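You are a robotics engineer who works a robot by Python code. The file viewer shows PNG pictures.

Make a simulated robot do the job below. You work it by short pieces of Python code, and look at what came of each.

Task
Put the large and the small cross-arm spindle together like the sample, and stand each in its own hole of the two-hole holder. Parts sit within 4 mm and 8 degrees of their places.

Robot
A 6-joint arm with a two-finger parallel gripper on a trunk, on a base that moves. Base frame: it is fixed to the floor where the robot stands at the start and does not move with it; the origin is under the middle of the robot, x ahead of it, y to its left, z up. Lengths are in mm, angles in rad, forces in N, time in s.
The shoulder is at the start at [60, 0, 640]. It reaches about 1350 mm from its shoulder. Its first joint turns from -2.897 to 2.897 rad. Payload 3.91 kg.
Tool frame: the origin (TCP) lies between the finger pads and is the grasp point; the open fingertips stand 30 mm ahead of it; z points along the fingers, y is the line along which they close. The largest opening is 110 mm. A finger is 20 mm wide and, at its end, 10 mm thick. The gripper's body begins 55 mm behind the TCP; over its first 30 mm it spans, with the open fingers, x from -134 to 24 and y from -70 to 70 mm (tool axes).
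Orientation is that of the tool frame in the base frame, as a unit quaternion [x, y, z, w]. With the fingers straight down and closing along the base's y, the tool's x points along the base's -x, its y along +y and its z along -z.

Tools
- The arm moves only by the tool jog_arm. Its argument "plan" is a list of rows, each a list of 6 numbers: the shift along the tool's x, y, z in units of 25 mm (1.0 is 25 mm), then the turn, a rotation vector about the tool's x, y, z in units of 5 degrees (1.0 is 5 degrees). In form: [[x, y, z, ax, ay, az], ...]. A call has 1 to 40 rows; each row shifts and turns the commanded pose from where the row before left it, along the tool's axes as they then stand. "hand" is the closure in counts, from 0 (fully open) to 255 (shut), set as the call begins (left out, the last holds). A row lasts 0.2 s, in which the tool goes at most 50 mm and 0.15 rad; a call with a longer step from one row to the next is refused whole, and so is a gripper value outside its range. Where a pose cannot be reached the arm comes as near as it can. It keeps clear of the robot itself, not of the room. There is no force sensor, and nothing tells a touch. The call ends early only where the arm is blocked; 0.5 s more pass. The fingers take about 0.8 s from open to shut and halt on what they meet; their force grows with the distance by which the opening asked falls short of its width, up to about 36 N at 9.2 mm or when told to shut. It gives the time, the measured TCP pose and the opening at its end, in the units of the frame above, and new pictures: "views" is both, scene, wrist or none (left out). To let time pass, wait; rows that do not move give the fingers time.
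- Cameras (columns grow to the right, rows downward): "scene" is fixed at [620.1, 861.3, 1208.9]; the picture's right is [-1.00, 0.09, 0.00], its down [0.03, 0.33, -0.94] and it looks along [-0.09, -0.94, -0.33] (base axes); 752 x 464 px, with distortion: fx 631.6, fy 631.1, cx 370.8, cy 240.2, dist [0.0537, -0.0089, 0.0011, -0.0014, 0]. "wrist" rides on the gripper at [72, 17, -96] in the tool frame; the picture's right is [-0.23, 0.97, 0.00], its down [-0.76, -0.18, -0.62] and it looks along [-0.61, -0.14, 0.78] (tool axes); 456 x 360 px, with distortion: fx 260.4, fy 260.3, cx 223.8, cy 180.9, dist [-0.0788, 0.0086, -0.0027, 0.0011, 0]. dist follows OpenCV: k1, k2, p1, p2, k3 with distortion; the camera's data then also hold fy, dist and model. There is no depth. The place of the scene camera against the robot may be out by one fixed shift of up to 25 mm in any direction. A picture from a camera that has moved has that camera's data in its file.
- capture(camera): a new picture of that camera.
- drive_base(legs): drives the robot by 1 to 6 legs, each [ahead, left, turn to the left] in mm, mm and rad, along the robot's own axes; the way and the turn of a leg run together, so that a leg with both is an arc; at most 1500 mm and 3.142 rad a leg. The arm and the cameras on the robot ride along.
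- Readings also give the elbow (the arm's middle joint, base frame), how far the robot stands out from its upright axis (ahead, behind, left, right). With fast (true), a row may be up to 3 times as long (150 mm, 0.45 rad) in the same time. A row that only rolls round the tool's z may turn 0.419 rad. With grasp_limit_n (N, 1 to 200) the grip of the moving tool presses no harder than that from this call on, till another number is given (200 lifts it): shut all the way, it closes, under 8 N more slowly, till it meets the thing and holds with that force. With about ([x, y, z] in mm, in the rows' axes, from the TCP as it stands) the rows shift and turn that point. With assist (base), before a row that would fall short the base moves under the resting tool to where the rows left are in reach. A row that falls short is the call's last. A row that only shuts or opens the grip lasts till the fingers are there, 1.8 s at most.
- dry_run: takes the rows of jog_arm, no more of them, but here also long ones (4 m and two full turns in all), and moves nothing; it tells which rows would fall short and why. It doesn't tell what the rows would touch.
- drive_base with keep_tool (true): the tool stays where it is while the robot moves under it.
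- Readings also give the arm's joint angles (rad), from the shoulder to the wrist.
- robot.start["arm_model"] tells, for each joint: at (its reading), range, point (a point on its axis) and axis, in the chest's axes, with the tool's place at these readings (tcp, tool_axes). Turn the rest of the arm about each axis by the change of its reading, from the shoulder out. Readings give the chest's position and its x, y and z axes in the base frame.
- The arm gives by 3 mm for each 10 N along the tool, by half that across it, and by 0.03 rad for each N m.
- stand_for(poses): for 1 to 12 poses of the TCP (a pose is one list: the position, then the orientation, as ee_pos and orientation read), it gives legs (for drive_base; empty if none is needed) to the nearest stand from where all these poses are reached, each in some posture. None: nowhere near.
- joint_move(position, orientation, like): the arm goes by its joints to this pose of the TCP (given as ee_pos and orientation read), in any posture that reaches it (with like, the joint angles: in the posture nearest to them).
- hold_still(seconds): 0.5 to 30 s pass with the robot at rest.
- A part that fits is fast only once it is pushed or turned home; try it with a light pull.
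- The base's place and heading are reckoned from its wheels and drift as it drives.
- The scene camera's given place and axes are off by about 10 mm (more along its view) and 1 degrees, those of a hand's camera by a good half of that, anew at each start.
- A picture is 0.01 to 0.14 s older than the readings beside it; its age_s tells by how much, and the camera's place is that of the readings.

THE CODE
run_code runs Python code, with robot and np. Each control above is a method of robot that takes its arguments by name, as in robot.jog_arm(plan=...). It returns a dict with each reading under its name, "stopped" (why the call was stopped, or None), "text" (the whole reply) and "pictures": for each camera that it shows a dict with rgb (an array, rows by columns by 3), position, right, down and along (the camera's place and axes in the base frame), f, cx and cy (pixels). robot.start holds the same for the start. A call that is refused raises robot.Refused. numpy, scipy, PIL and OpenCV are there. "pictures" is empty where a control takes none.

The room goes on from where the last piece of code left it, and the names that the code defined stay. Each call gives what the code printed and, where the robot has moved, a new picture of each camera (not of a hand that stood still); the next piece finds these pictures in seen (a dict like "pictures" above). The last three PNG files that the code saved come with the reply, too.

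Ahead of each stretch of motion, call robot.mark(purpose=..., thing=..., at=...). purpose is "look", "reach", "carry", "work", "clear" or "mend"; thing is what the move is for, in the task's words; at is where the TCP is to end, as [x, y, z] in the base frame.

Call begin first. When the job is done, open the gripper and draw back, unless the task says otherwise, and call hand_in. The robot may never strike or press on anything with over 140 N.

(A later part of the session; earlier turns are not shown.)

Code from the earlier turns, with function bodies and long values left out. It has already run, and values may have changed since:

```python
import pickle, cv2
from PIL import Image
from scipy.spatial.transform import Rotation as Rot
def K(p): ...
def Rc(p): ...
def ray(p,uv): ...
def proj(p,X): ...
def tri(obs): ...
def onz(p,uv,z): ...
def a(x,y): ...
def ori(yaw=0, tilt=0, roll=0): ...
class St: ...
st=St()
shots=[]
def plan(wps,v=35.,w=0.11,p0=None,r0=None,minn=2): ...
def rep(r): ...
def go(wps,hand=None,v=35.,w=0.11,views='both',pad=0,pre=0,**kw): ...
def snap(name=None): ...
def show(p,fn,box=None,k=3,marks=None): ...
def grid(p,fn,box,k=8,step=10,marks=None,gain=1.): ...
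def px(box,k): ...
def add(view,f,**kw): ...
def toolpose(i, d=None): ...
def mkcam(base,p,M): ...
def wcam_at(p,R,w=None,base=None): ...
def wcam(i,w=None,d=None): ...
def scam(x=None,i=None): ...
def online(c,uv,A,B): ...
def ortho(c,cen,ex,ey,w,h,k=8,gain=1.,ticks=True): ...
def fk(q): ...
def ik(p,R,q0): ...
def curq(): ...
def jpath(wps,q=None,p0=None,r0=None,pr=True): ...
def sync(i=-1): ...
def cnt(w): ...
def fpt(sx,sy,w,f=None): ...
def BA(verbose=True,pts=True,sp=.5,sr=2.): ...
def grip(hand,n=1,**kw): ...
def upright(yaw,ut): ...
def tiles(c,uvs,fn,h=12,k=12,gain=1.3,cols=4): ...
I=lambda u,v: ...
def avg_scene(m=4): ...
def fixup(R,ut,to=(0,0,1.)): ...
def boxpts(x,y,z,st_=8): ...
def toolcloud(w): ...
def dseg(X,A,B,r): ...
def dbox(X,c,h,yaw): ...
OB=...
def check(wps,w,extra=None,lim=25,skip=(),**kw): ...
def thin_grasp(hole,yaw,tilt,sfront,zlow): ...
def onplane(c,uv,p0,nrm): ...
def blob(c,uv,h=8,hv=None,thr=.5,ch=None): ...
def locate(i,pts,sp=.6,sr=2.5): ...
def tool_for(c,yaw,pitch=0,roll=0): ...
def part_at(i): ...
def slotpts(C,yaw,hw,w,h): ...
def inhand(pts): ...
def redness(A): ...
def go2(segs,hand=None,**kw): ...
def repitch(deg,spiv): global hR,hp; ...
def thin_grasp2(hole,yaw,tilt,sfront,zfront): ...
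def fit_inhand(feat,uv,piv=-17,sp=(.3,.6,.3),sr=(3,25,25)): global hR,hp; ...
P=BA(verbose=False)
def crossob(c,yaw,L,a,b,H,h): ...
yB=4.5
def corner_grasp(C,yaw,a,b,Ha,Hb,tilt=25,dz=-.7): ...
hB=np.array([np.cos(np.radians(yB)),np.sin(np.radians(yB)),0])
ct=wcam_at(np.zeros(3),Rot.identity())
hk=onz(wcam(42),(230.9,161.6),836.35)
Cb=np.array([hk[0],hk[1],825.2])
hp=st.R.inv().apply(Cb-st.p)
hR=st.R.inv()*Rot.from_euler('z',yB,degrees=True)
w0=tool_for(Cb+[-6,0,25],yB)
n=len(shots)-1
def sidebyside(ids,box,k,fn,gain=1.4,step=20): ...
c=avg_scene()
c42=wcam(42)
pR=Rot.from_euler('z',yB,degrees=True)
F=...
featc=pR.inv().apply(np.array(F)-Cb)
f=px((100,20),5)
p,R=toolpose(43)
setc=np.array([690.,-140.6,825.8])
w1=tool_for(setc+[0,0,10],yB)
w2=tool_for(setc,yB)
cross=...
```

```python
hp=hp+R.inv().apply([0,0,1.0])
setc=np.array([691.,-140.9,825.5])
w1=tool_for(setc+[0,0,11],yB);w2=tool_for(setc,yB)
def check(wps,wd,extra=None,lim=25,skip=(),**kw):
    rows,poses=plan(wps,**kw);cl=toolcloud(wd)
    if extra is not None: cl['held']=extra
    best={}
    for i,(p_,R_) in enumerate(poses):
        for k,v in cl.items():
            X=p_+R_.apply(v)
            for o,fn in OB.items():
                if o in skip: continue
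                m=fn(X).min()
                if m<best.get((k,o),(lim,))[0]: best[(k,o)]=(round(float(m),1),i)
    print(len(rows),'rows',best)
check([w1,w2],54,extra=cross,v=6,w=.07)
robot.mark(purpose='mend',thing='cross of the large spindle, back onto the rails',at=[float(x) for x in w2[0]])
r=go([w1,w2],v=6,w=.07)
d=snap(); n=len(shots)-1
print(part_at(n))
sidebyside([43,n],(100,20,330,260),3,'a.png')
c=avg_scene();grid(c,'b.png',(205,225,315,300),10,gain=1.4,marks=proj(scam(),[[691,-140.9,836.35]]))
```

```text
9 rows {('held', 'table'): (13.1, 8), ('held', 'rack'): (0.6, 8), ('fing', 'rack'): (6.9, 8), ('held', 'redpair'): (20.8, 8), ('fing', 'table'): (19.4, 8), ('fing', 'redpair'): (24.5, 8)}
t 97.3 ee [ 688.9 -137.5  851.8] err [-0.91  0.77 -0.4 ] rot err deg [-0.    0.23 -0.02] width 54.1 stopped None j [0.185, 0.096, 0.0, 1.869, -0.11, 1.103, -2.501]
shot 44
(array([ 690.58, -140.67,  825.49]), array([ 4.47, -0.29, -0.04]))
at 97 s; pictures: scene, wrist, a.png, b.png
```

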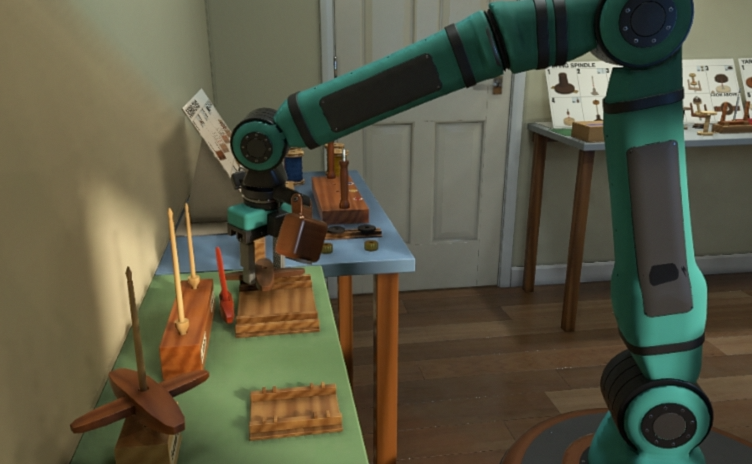

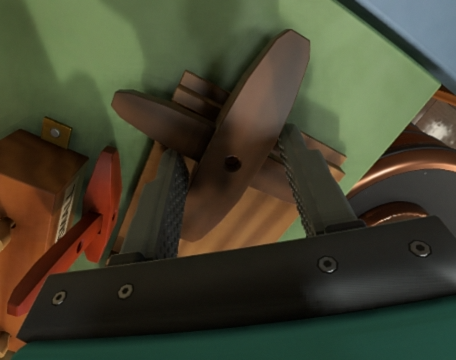

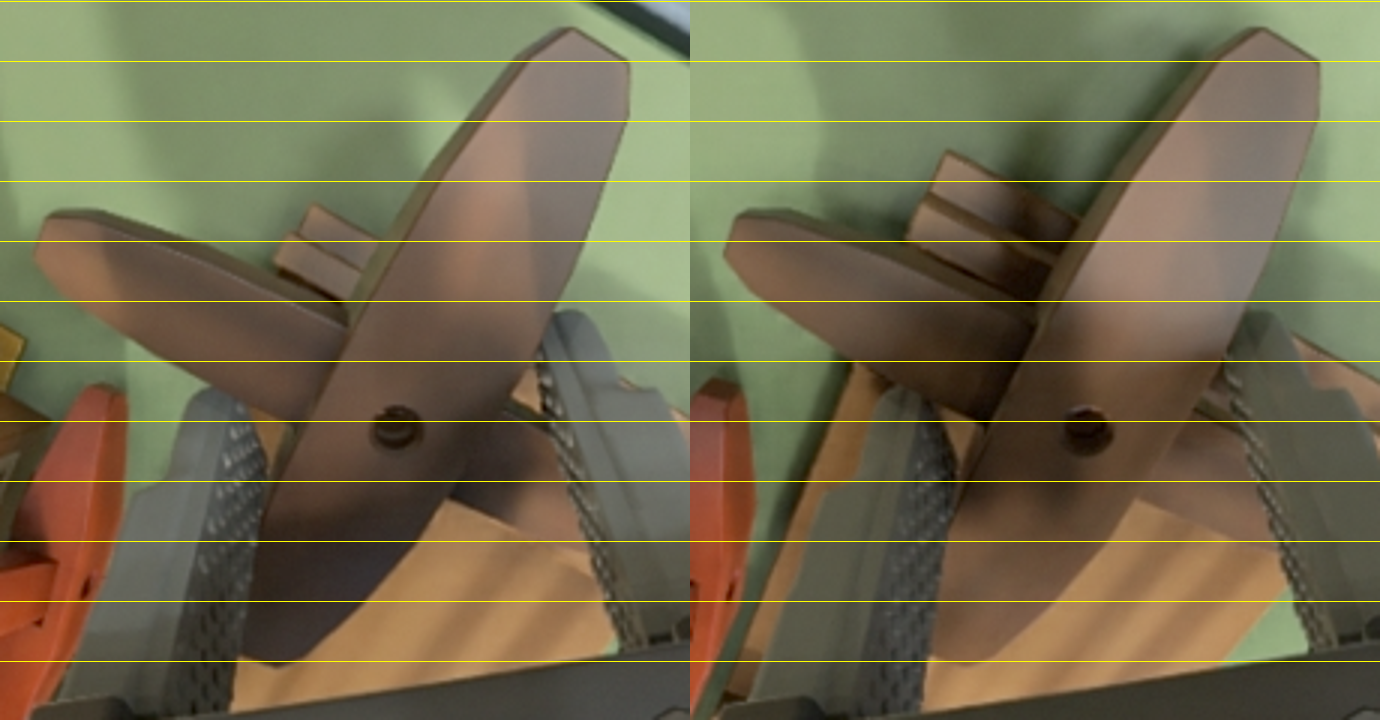

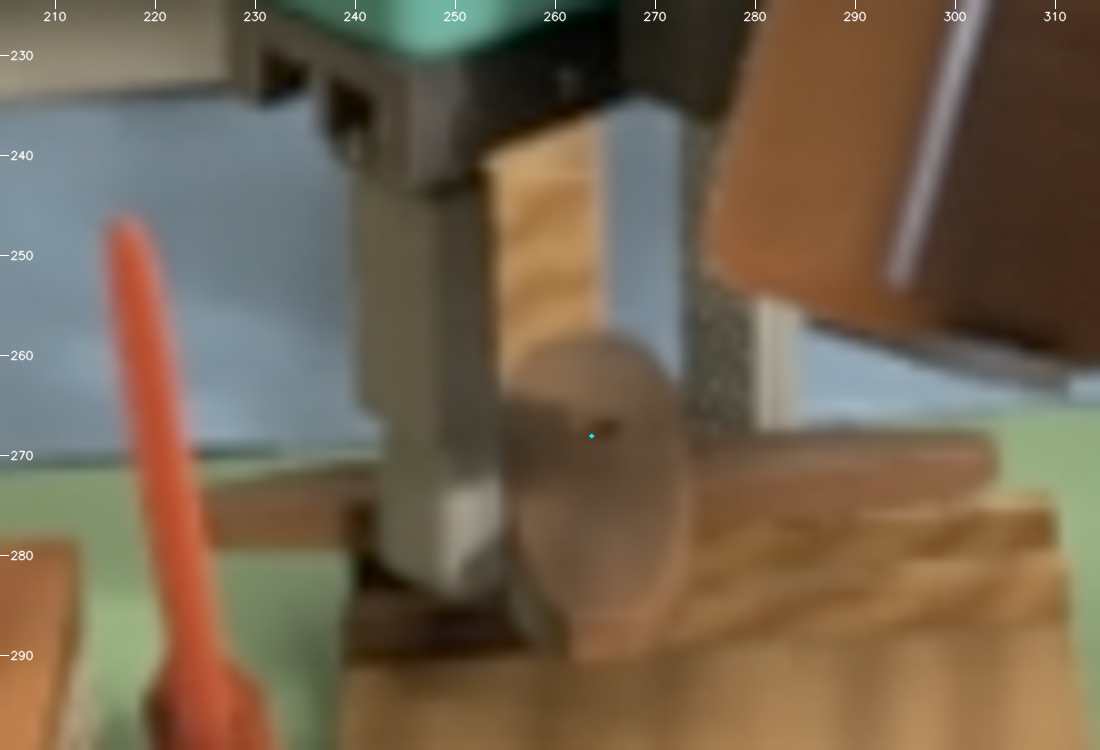

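```python
def side_grasp(C,yaw,s0,zH,tilt=10):
    # yaw: heading of the hand = direction from the hole to the gripped half
    R=ori(yaw,-tilt);g=np.array([np.cos(np.radians(yaw)),np.sin(np.radians(yaw)),0])
    H=np.array([C[0],C[1],zH])+s0*g;return H-R.apply([10,0,29.3]),R
Cb=np.array([690.6,-140.7,825.2]);OB['bcross']=crossob(Cb,yB,68,14.4,10.9,11.2,5)
gp,gR=side_grasp(Cb,94.5,12.4,816.2);print(gp,gR.inv().apply(Cb-gp))
sync(44)
dn=st.p+[0,0,-1.1]
pre=gp+[0,2,30]
wps=[(dn+[0,0,24],st.R),(pre,gR)]
check(wps,68,p0=dn,r0=st.R);check([(gp,gR)],44,p0=pre,r0=gR)
```

```text
[ 688.46 -113.45  843.32] [23.77 -0.   22.59]
10 rows {('fing', 'rack'): (20.7, 0), ('fing', 'redpair'): (20.6, 9), ('fing', 'bcross'): (5.1, 0), ('rail', 'redpair'): (20.3, 9), ('prot', 'redpair'): (17.6, 9)}
2 rows {('fing', 'rack'): (-1.0, 1), ('fing', 'redpair'): (17.3, 1), ('fing', 'bcross'): (2.2, 1), ('rail', 'redpair'): (11.8, 1), ('body', 'redpair'): (7.0, 1), ('prot', 'redpair'): (11.3, 1), ('fing', 'table'): (11.5, 1)}
at 97 s; pictures: none, as the robot has not moved
```

```python
r=go([(dn,st.R)],views='none')
r=grip(cnt(68),grasp_limit_n=200)
robot.mark(purpose='reach',thing='cross of the large spindle, by its thick arm',at=[float(x) for x in gp])
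r=go(wps,v=20)
d=snap(); n=len(shots)-1
mk=proj(wcam(n),[P[k] for k in P]+[Cb+[0,0,11.15]])
grid(d['w'],'a.png',(0,0,456,270),3,marks=mk,gain=1.3)
A=ortho(wcam(n),Cb+[0,0,4],hB,np.cross([0,0,1],hB),160,160,7,gain=1.4);A[560,:]=255;A[:,560]=255
Image.fromarray(A).save('b.png')
```

```text
t 97.9 ee [ 688.7 -137.6  851.4] err [-0.82  0.41  0.3 ] rot err deg [-0.09 -0.12  0.01] width 54.1 stopped None j [0.185, 0.096, 0.0, 1.871, -0.11, 1.101, -2.501]
t 98.4 ee [ 689.8 -137.6  851.3] err [0.28 0.41 0.2 ] rot err deg [-0.   0.1  0. ] width 68.0 stopped None j [0.185, 0.096, 0.0, 1.871, -0.11, 1.103, -2.501]
t 100.8 ee [ 687.9 -112.9  873.8] err [-0.56 -1.45  0.48] rot err deg [ 0.1  -0.22  0.4 ] width 68.0 stopped None j [0.122, 0.086, 0.0, 1.845, -0.183, 1.176, -1.709]
shot 45
at 101 s; pictures: scene, wrist, a.png, b.png
```

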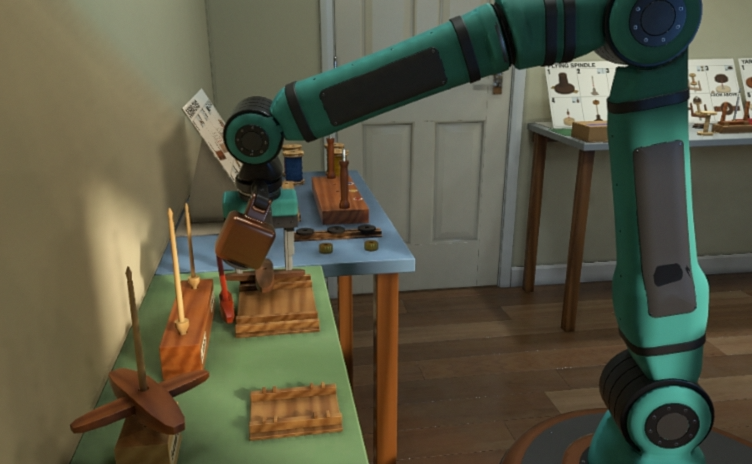

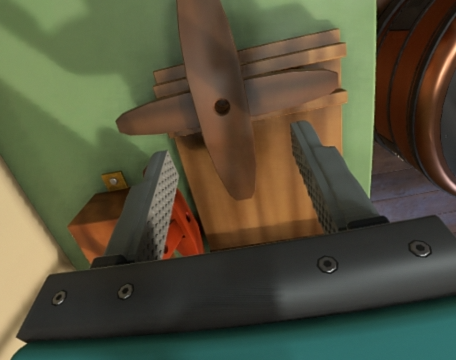

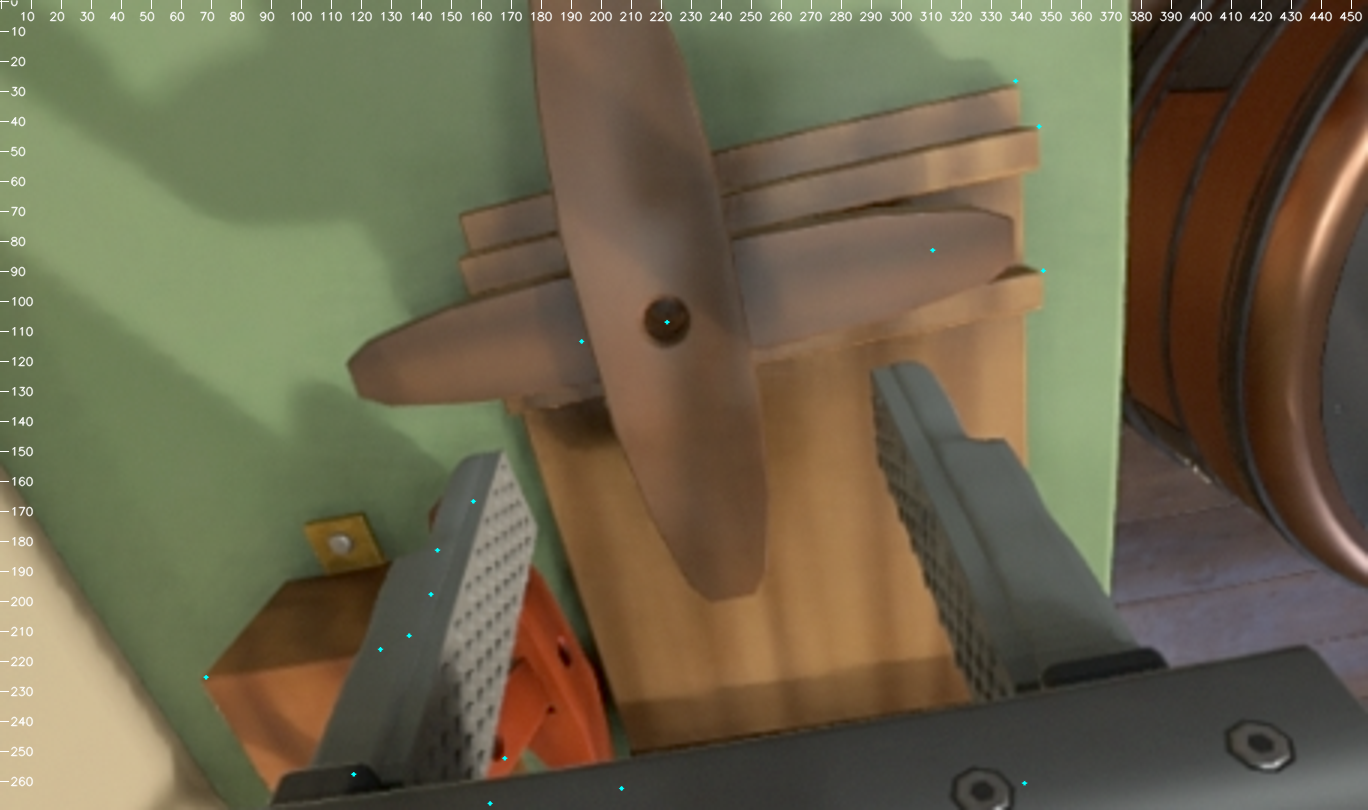

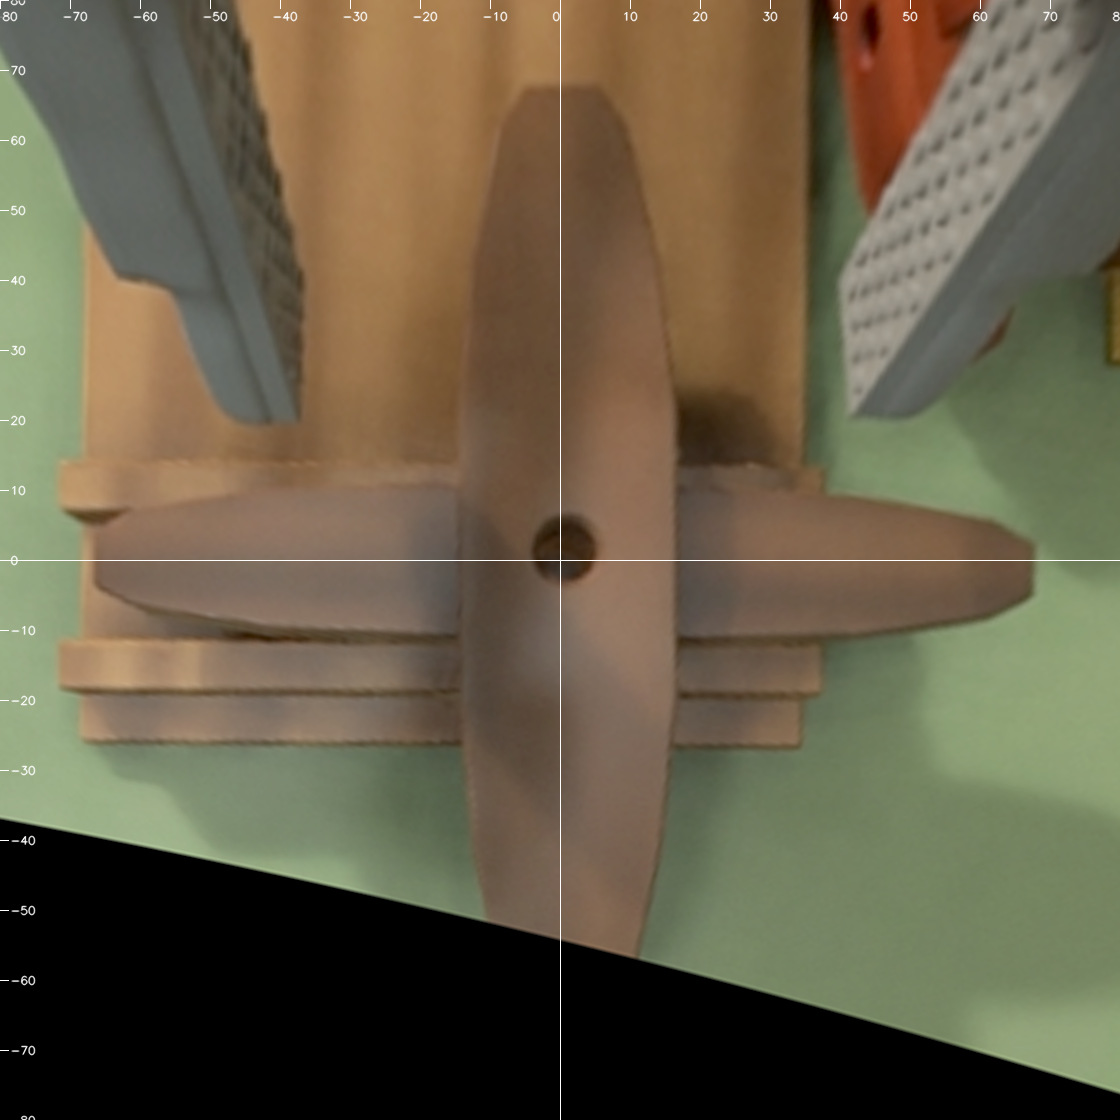

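```python
f=px((0,0),3)
locate(45,dict(rack_mm=f(1019,84),rail_a=f(1039,126),rail_b=f(1043,272),hold_t_mp=f(203,678)))
sync(45)
hk=onz(wcam(45),f(667,321),836.35);Cb=np.array([hk[0],hk[1],825.2]);print(Cb)
gp,gR=side_grasp(Cb,94.5,12.8,816.2)
r=go([(gp+[0,1.5,14],gR),(gp,gR)],v=10,hand=cnt(40))
d=snap(); n=len(shots)-1
p,R=toolpose(n);print(R.inv().apply(Cb-p),gR.inv().apply(Cb-gp))
mk=np.vstack([proj(wcam(n),[Cb+[0,0,11.15],P['rail_b'],P['rail_a'],P['rack_mm']]),proj(ct,[gR.inv().apply(Cb+[0,0,11.15]-gp)])])
grid(d['w'],'a.png',(70,0,400,270),4,marks=mk,gain=1.4)
```

```text
locate 45 [-0.06 -0.1  -0.53 -0.56  0.26  2.02] res [-1.  -0.7  0.2  0.5  0.2 -0.   0.2 -0.1]
[ 690.46 -141.04  825.2 ]
t 102.4 ee [ 686.7 -114.2  843.4] err [-1.58 -0.81  0.08] rot err deg [ 0.18 -0.02 -0.1 ] width 39.9 stopped None j [0.126, 0.101, 0.0, 1.881, -0.187, 1.126, -1.693]
shot 46
[23.06 -0.71 22.98] [24.17 -0.   22.66]
at 102 s; pictures: scene, wrist, a.png
```

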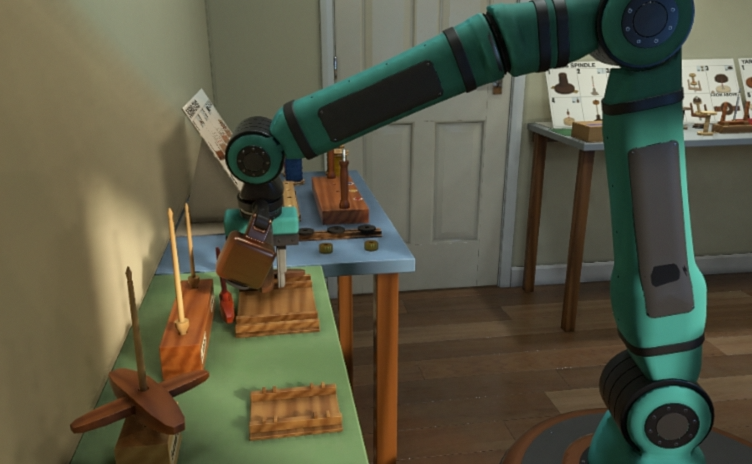

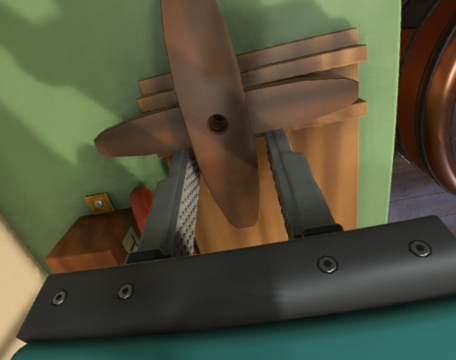

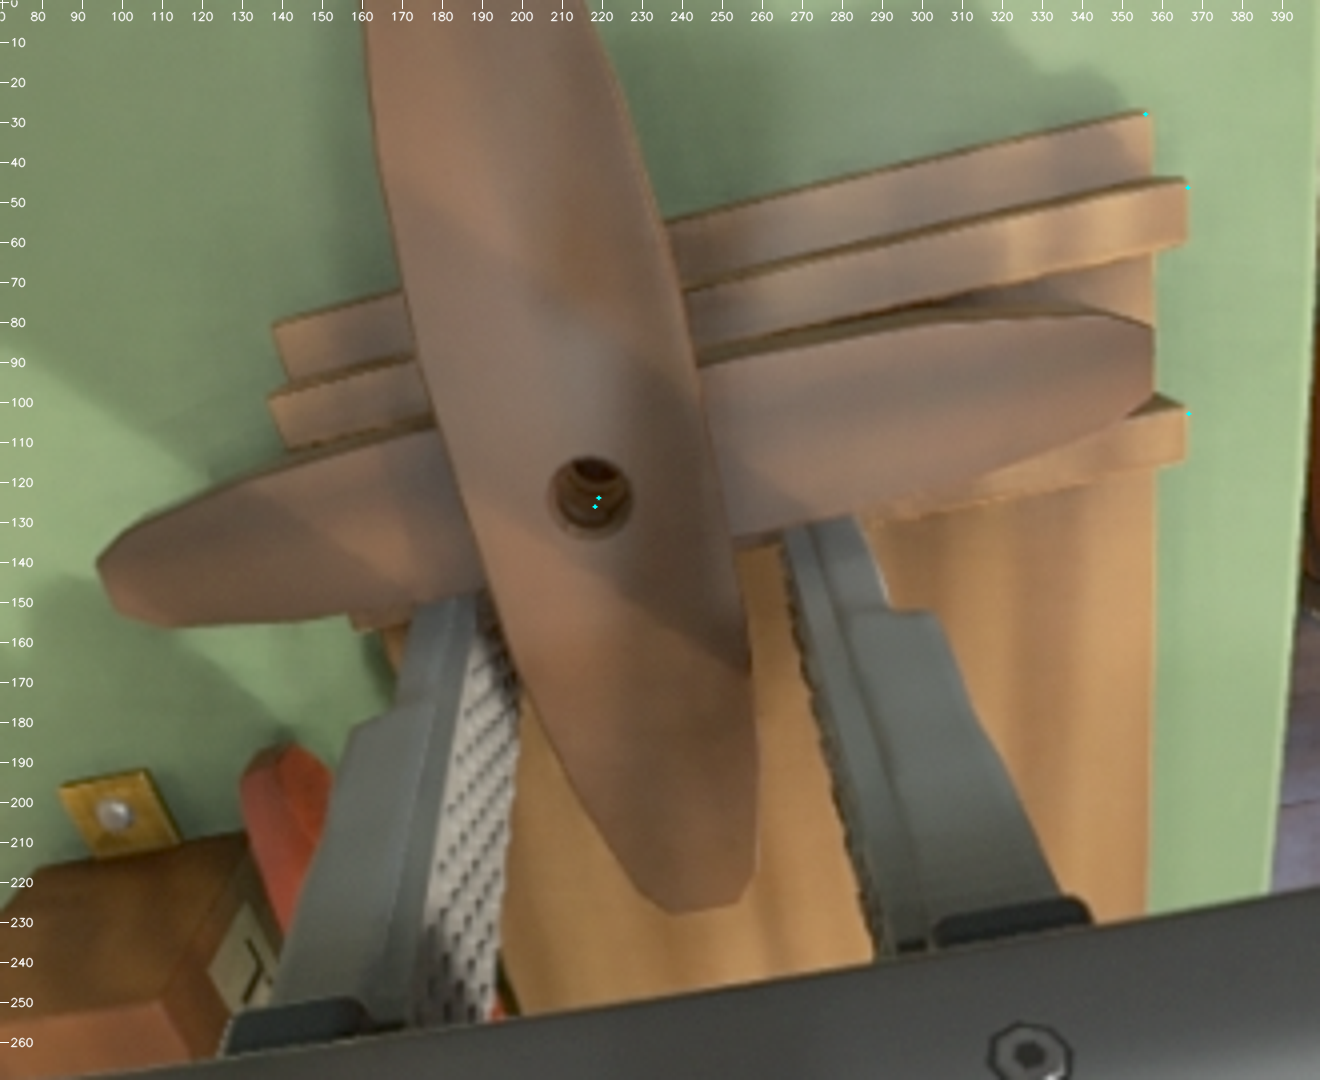

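```python
r=grip(255)
d=snap(); n0=len(shots)-1
sync(n0)
robot.mark(purpose='carry',thing='cross of the large spindle',at=[float(x) for x in st.p+[-8,0,25]])
r=go([(st.p+[-1,0,8],st.R),(st.p+[-8,0,25],st.R)],v=12)
d=snap(); n=len(shots)-1
sidebyside([n0,n],(85,0,365,240),3,'a.png')
```

```text
t 103.0 ee [ 687.  -113.3  843.6] err [-1.28  0.09  0.28] rot err deg [ 0.18 -0.02 -0.1 ] width 28.6 stopped None j [0.124, 0.101, 0.0, 1.881, -0.188, 1.126, -1.691]
shot 47
t 104.4 ee [ 680.4 -113.6  868.5] err [ 1.08 -0.25 -0.13] rot err deg [0.13 0.12 0.05] width 28.6 stopped None j [0.126, 0.077, 0.0, 1.866, -0.183, 1.168, -1.702]
shot 48
at 104 s; pictures: scene, wrist, a.png
```

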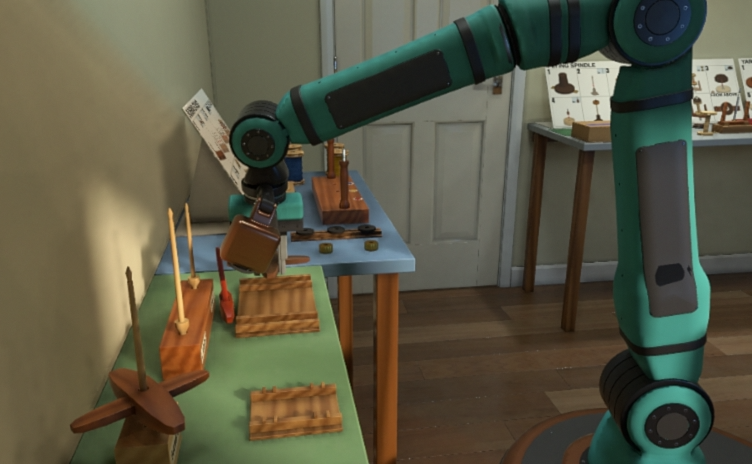

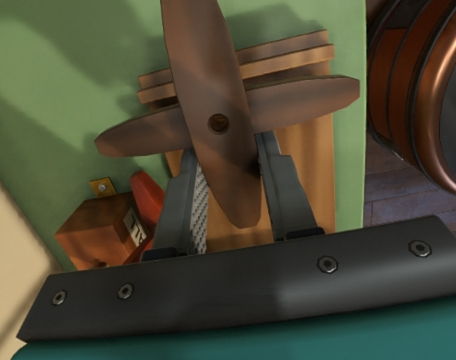

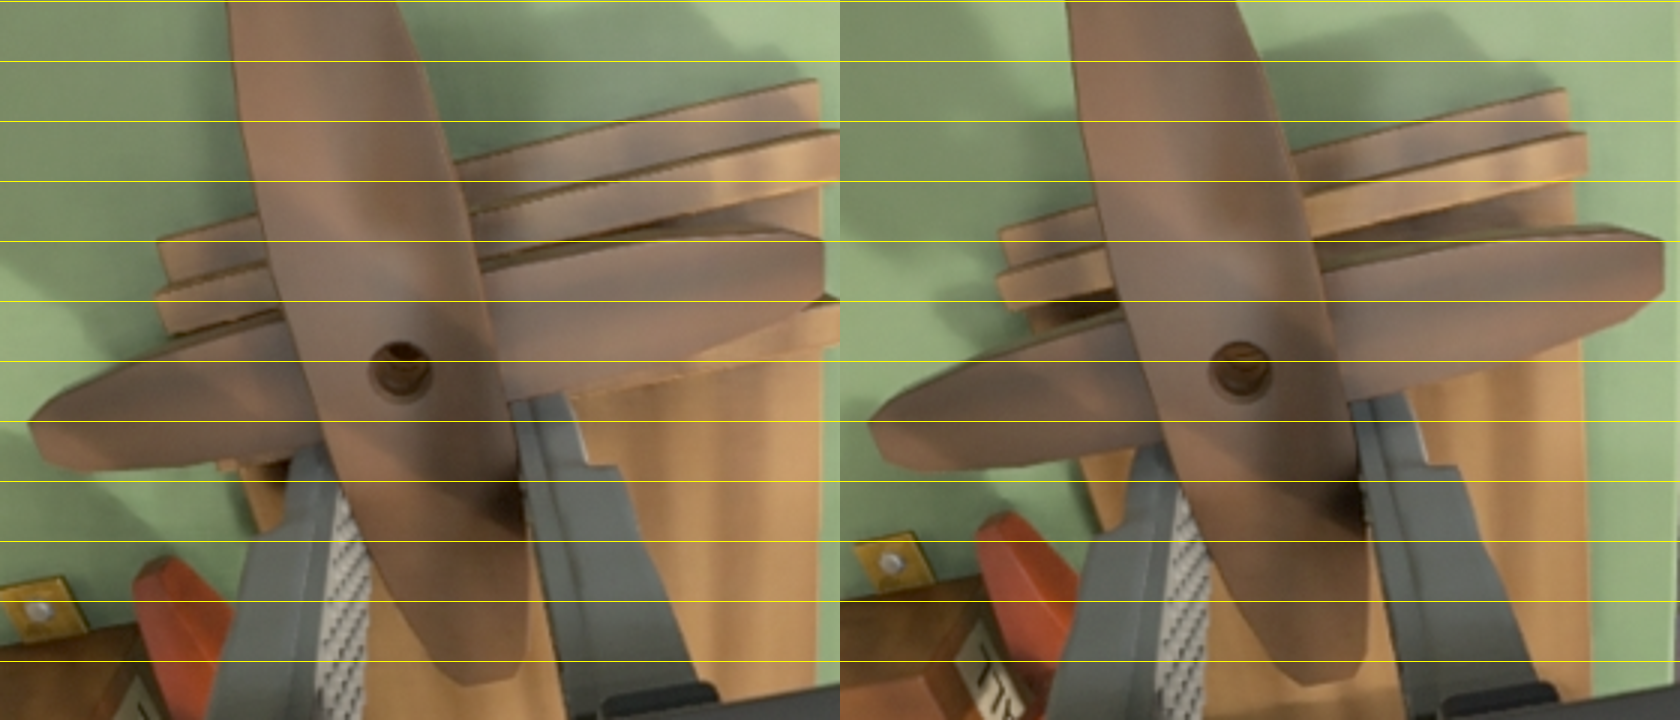

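```python
f=px((85,0),3)
locate(47,dict(rack_mm=f(819,78)))
p,R=toolpose(47)
hk=onz(wcam(47),f(401,373),836.35);Cb=np.array([hk[0],hk[1],825.2])
hp=R.inv().apply(Cb-p);hR=R.inv()*Rot.from_euler('z',94.5,degrees=True);print(Cb,hp,hR.as_matrix())   # part x = hand's heading
featk=hR.inv().apply(R.inv().apply(np.array([hk,onz(wcam(47),f(29,424),827.8),onz(wcam(47),f(824,240),827.8),onz(wcam(47),f(466,686),829)])-p)-hp);print(featk)
cross=hp+hR.apply(np.vstack([boxpts((-10,10),(-68,68),(-5,5),4),boxpts((-68,68),(-14,14),(-11,11),4)]))
OB.pop('bcross',None)
T=P['Lst_top'];yP=122
via=T+[-34,-8,11.2+12]
print(proj(wcam_at(*tool_for(via,yP)),[T,P['holeL']]))
sync(48)
wps=[tool_for((655,-110,900),96),tool_for((662,20,1005),112),tool_for((705,80,T[2]+24),120),tool_for(via,yP)]
check(wps,29,extra=cross,v=18,w=.06,lim=35);jpath(wps)
check([tool_for(T+[0,0,16],yP),tool_for((T[0],T[1],874.5),yP)],29,p0=wps[-1][0],r0=wps[-1][1],lim=35)
```

```text
locate 47 [ 0.87 -0.11 -0.28  0.19 -0.81  0.8 ] res [-0.2 -0. ]
[ 690.72 -141.16  825.2 ] [24.29 -0.37 22.65] [[-0.99  0.    0.17]
 [ 0.    1.   -0.  ]
 [-0.17 -0.   -0.99]]
[[  0.    -0.    11.15]
 [ -3.89 -67.38   2.6 ]
 [ -3.89  67.18   2.6 ]
 [ 68.06  -3.79   3.8 ]]
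[[161.44 100.9 ]
 [197.14  70.02]]
22 rows {('fing', 'rack'): (29.6, 0), ('rail', 'redpair'): (23.8, 0), ('prot', 'redpair'): (22.9, 0), ('held', 'rack'): (31.7, 0), ('held', 'redpair'): (25.7, 6), ('held', 'Lstand'): (14.1, 21), ('fing', 'Lstand'): (25.3, 21)}
12 end [-0.23  0.12  1.47 -0.16  1.49 -1.89] min [-0.23 -0.02  1.47 -0.18  1.17 -1.89] max [ 0.13  0.12  1.87 -0.16  1.49 -1.7 ] step [0.05 0.04 0.06 0.   0.04 0.04]
8 rows {('fing', 'Lstand'): (11.5, 7), ('rail', 'Lstand'): (10.7, 7), ('body', 'Lstand'): (-1.8, 7), ('fing', 'holder'): (15.4, 7), ('cam', 'Lstand'): (14.3, 7)}
at 104 s; pictures: none, as the robot has not moved
```

```python
robot.mark(purpose='carry',thing='cross of the large spindle',at=[float(x) for x in wps[-1][0]])
r=go(wps,v=18,w=.06)
d=snap(); n=len(shots)-1
print(part_at(n),via)
mk=np.vstack([proj(wcam(n),[P[k] for k in P]),inhand(featk)])
grid(d['w'],'a.png',(70,0,400,260),4,marks=mk,gain=1.3)
c=avg_scene();p,R=toolpose(n)
grid(c,'b.png',(130,160,260,230),9,marks=proj(scam(),np.vstack([p+R.apply(hp+hR.apply(featk)),T])),gain=1.3)
```

```text
t 110.2 ee [ 727.1  121.9 1051.9] err [ 0.82  1.08 -2.22] rot err deg [-0.57  0.13 -0.19] width 28.6 stopped None j [-0.234, 0.115, 0.0, 1.48, -0.175, 1.491, -1.88]
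shot 49
(array([ 741.55,   97.93, 1034.79]), array([121.79,  -0.45,   0.38])) [ 741.31   97.42 1035.97]
at 110 s; pictures: scene, wrist, a.png, b.png
```

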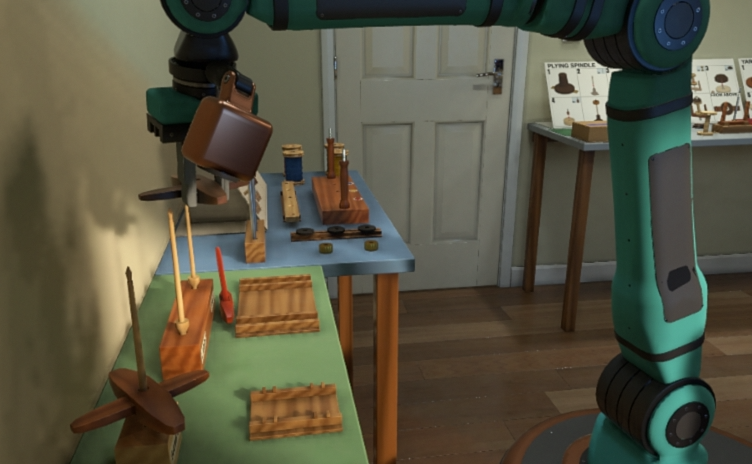

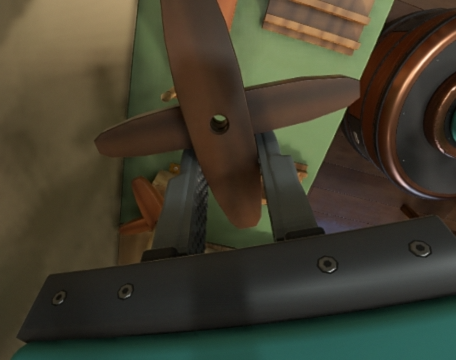

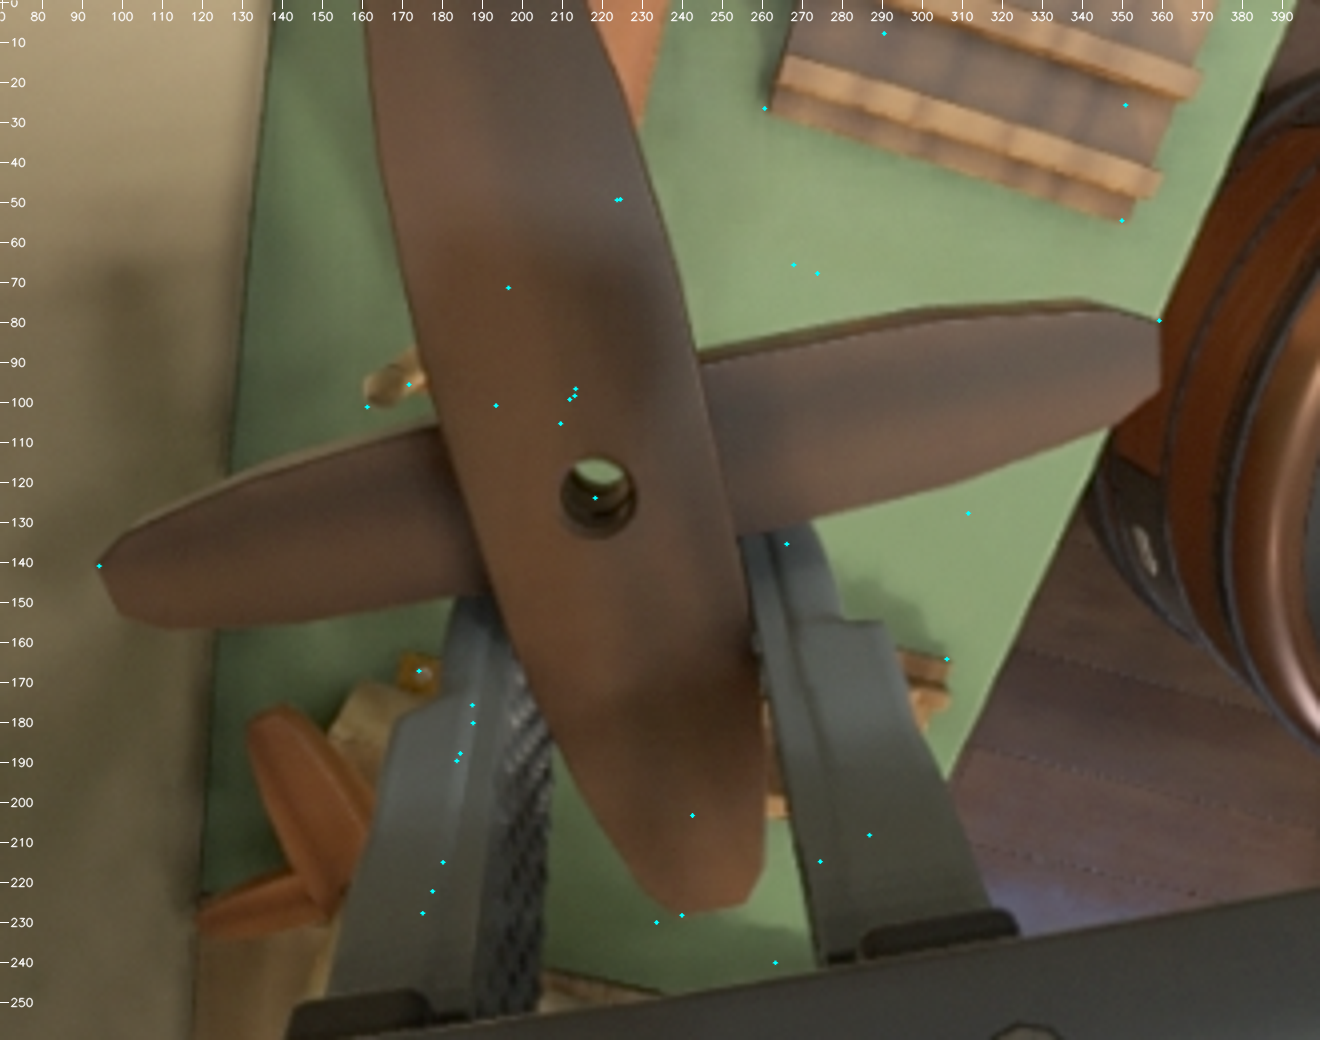

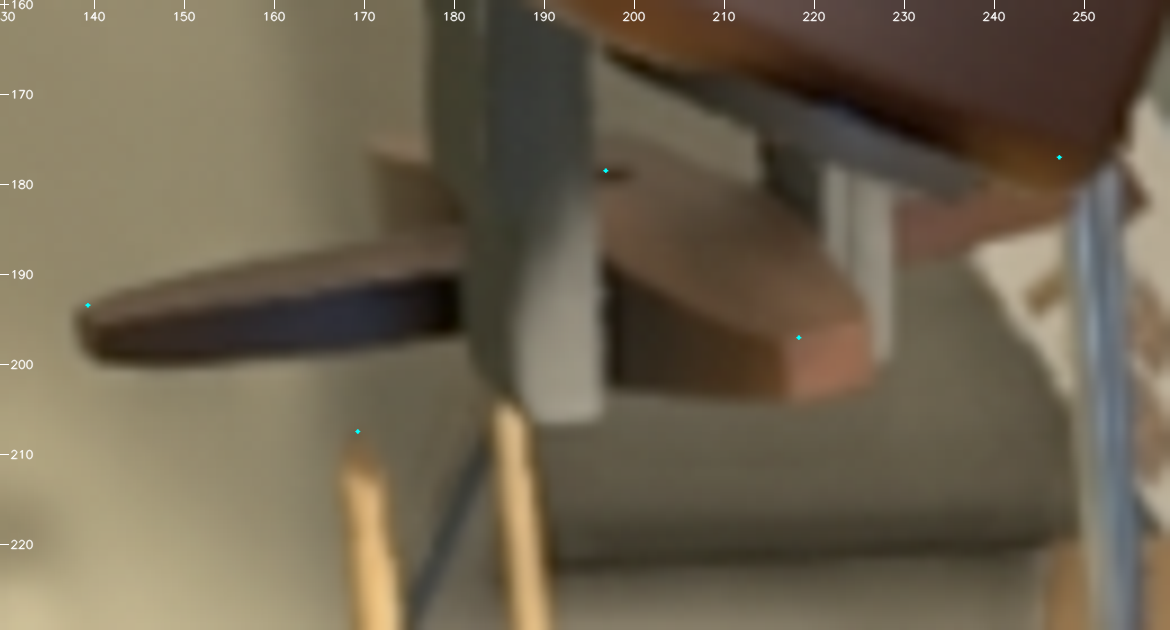

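```python
grid(shots[49]['w'],'a.png',(148,80,188,112),24,step=5,marks=proj(wcam(49),[T,T-[0,0,6.5],T-[0,0,30]]),gain=1.5)
f=px((70,0),4)
locate(49,dict(rack_pm=f(1128,223),rack_pp=f(769,110),screwS=f(425,674),crad_mm=f(950,661)))
print(proj(wcam(49),[T,T-[0,0,6.5]]),part_at(49))
```

```text
locate 49 [ 0.79 -0.12 -0.2  -0.3  -3.86 -0.71] res [-0.3 -0.1  0.1  0.2 -0.5 -0.4  0.3  0. ]
[[162.83 102.04]
 [165.44  99.78]] (array([ 742.39,   97.8 , 1034.65]), array([121.74,  -0.58,   0.2 ]))
at 110 s; pictures: a.png
```

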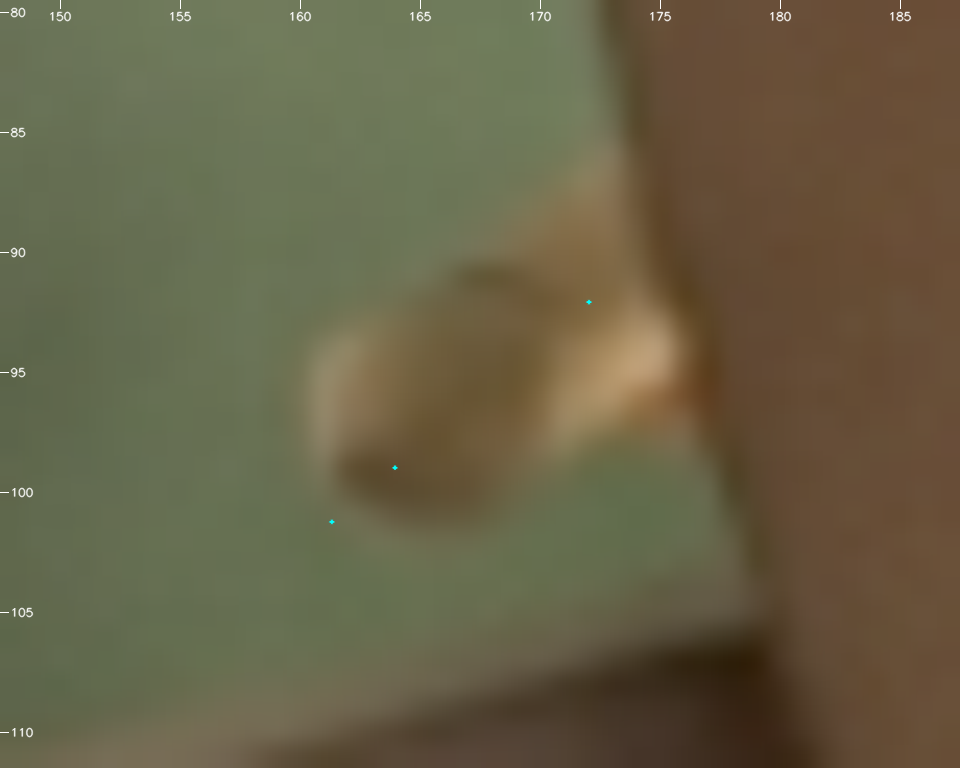

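```python
import inspect
print(len(shots)); print(OB.keys())
print(part_at(49), T, onz(wcam(49),(163,99.3),1012.8))
grid(shots[49]['w'],'a.png',(0,0,456,360),k=2,step=50)
grid(shots[49]['s'],'b.png',(150,150,450,400),k=4,step=20)
```

```text
50
dict_keys(['table', 'blue', 'holder', 'sample', 'Lstand', 'cradle', 'rack', 'wall', 'Sstand', 'pins', 'bluethings', 'redpair'])
(array([ 742.39,   97.8 , 1034.65]), array([121.74,  -0.58,   0.2 ])) [ 775.31  105.42 1012.77] [ 775.55  103.86 1012.8 ]
at 110 s; pictures: a.png, b.png
```

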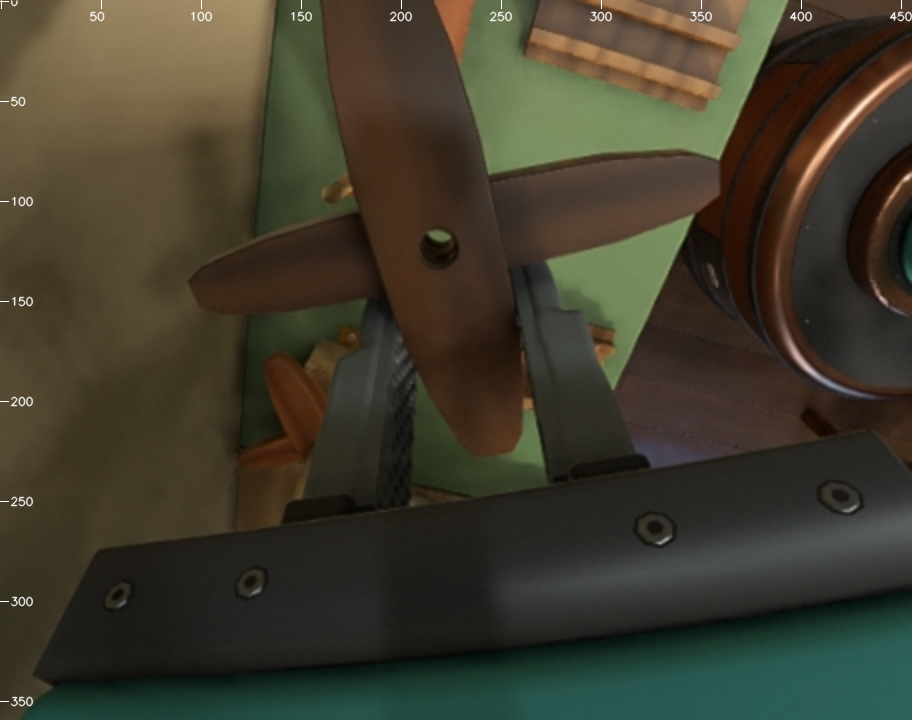

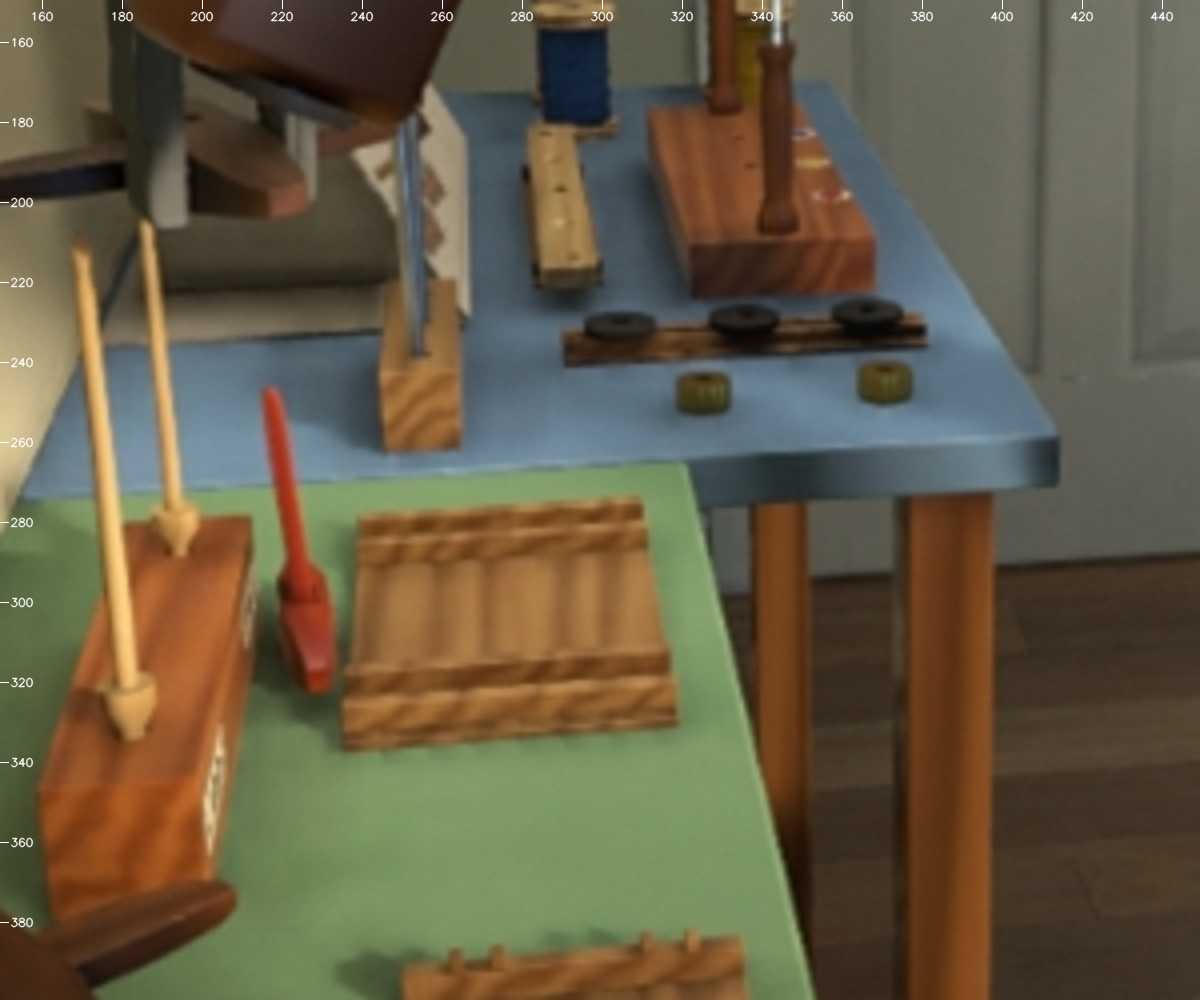

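```python
sync(49)
Tt=onz(wcam(49),(163,99.3),1012.8); tgt=(0.75*Tt+0.25*T); print(tgt)
w1=tool_for([tgt[0],tgt[1],1029.5],122)
check([w1],28.6,lim=15)
robot.mark(purpose='carry',thing='large cross onto the large shaft',at=[float(x) for x in w1[0]])
go([w1],v=12,w=.04); snap()
print(part_at(50))
s=avg_scene(); grid(s,'a.png',(120,150,240,260),k=9,step=10,marks=proj(s,np.array([T,part_at(50)[0]+[0,0,11.4],part_at(50)[0]-[0,0,11.4]])))
grid(shots[50]['w'],'b.png',(170,80,270,170),k=9,step=10,gain=1.5,marks=proj(wcam(50),np.array([Tt])))
```

```text
[ 775.49  104.25 1012.79]
2 rows {}
t 111.6 ee [ 760.7  129.1 1047.1] err [ 0.24  1.45 -0.56] rot err deg [0.34 0.17 0.17] width 28.6 stopped None j [-0.227, 0.173, 0.0, 1.415, -0.157, 1.496, -1.894]
shot 50
(array([ 775.88,  105.74, 1028.63]), array([122.18,   0.38,   0.03]))
at 112 s; pictures: scene, wrist, a.png, b.png
```

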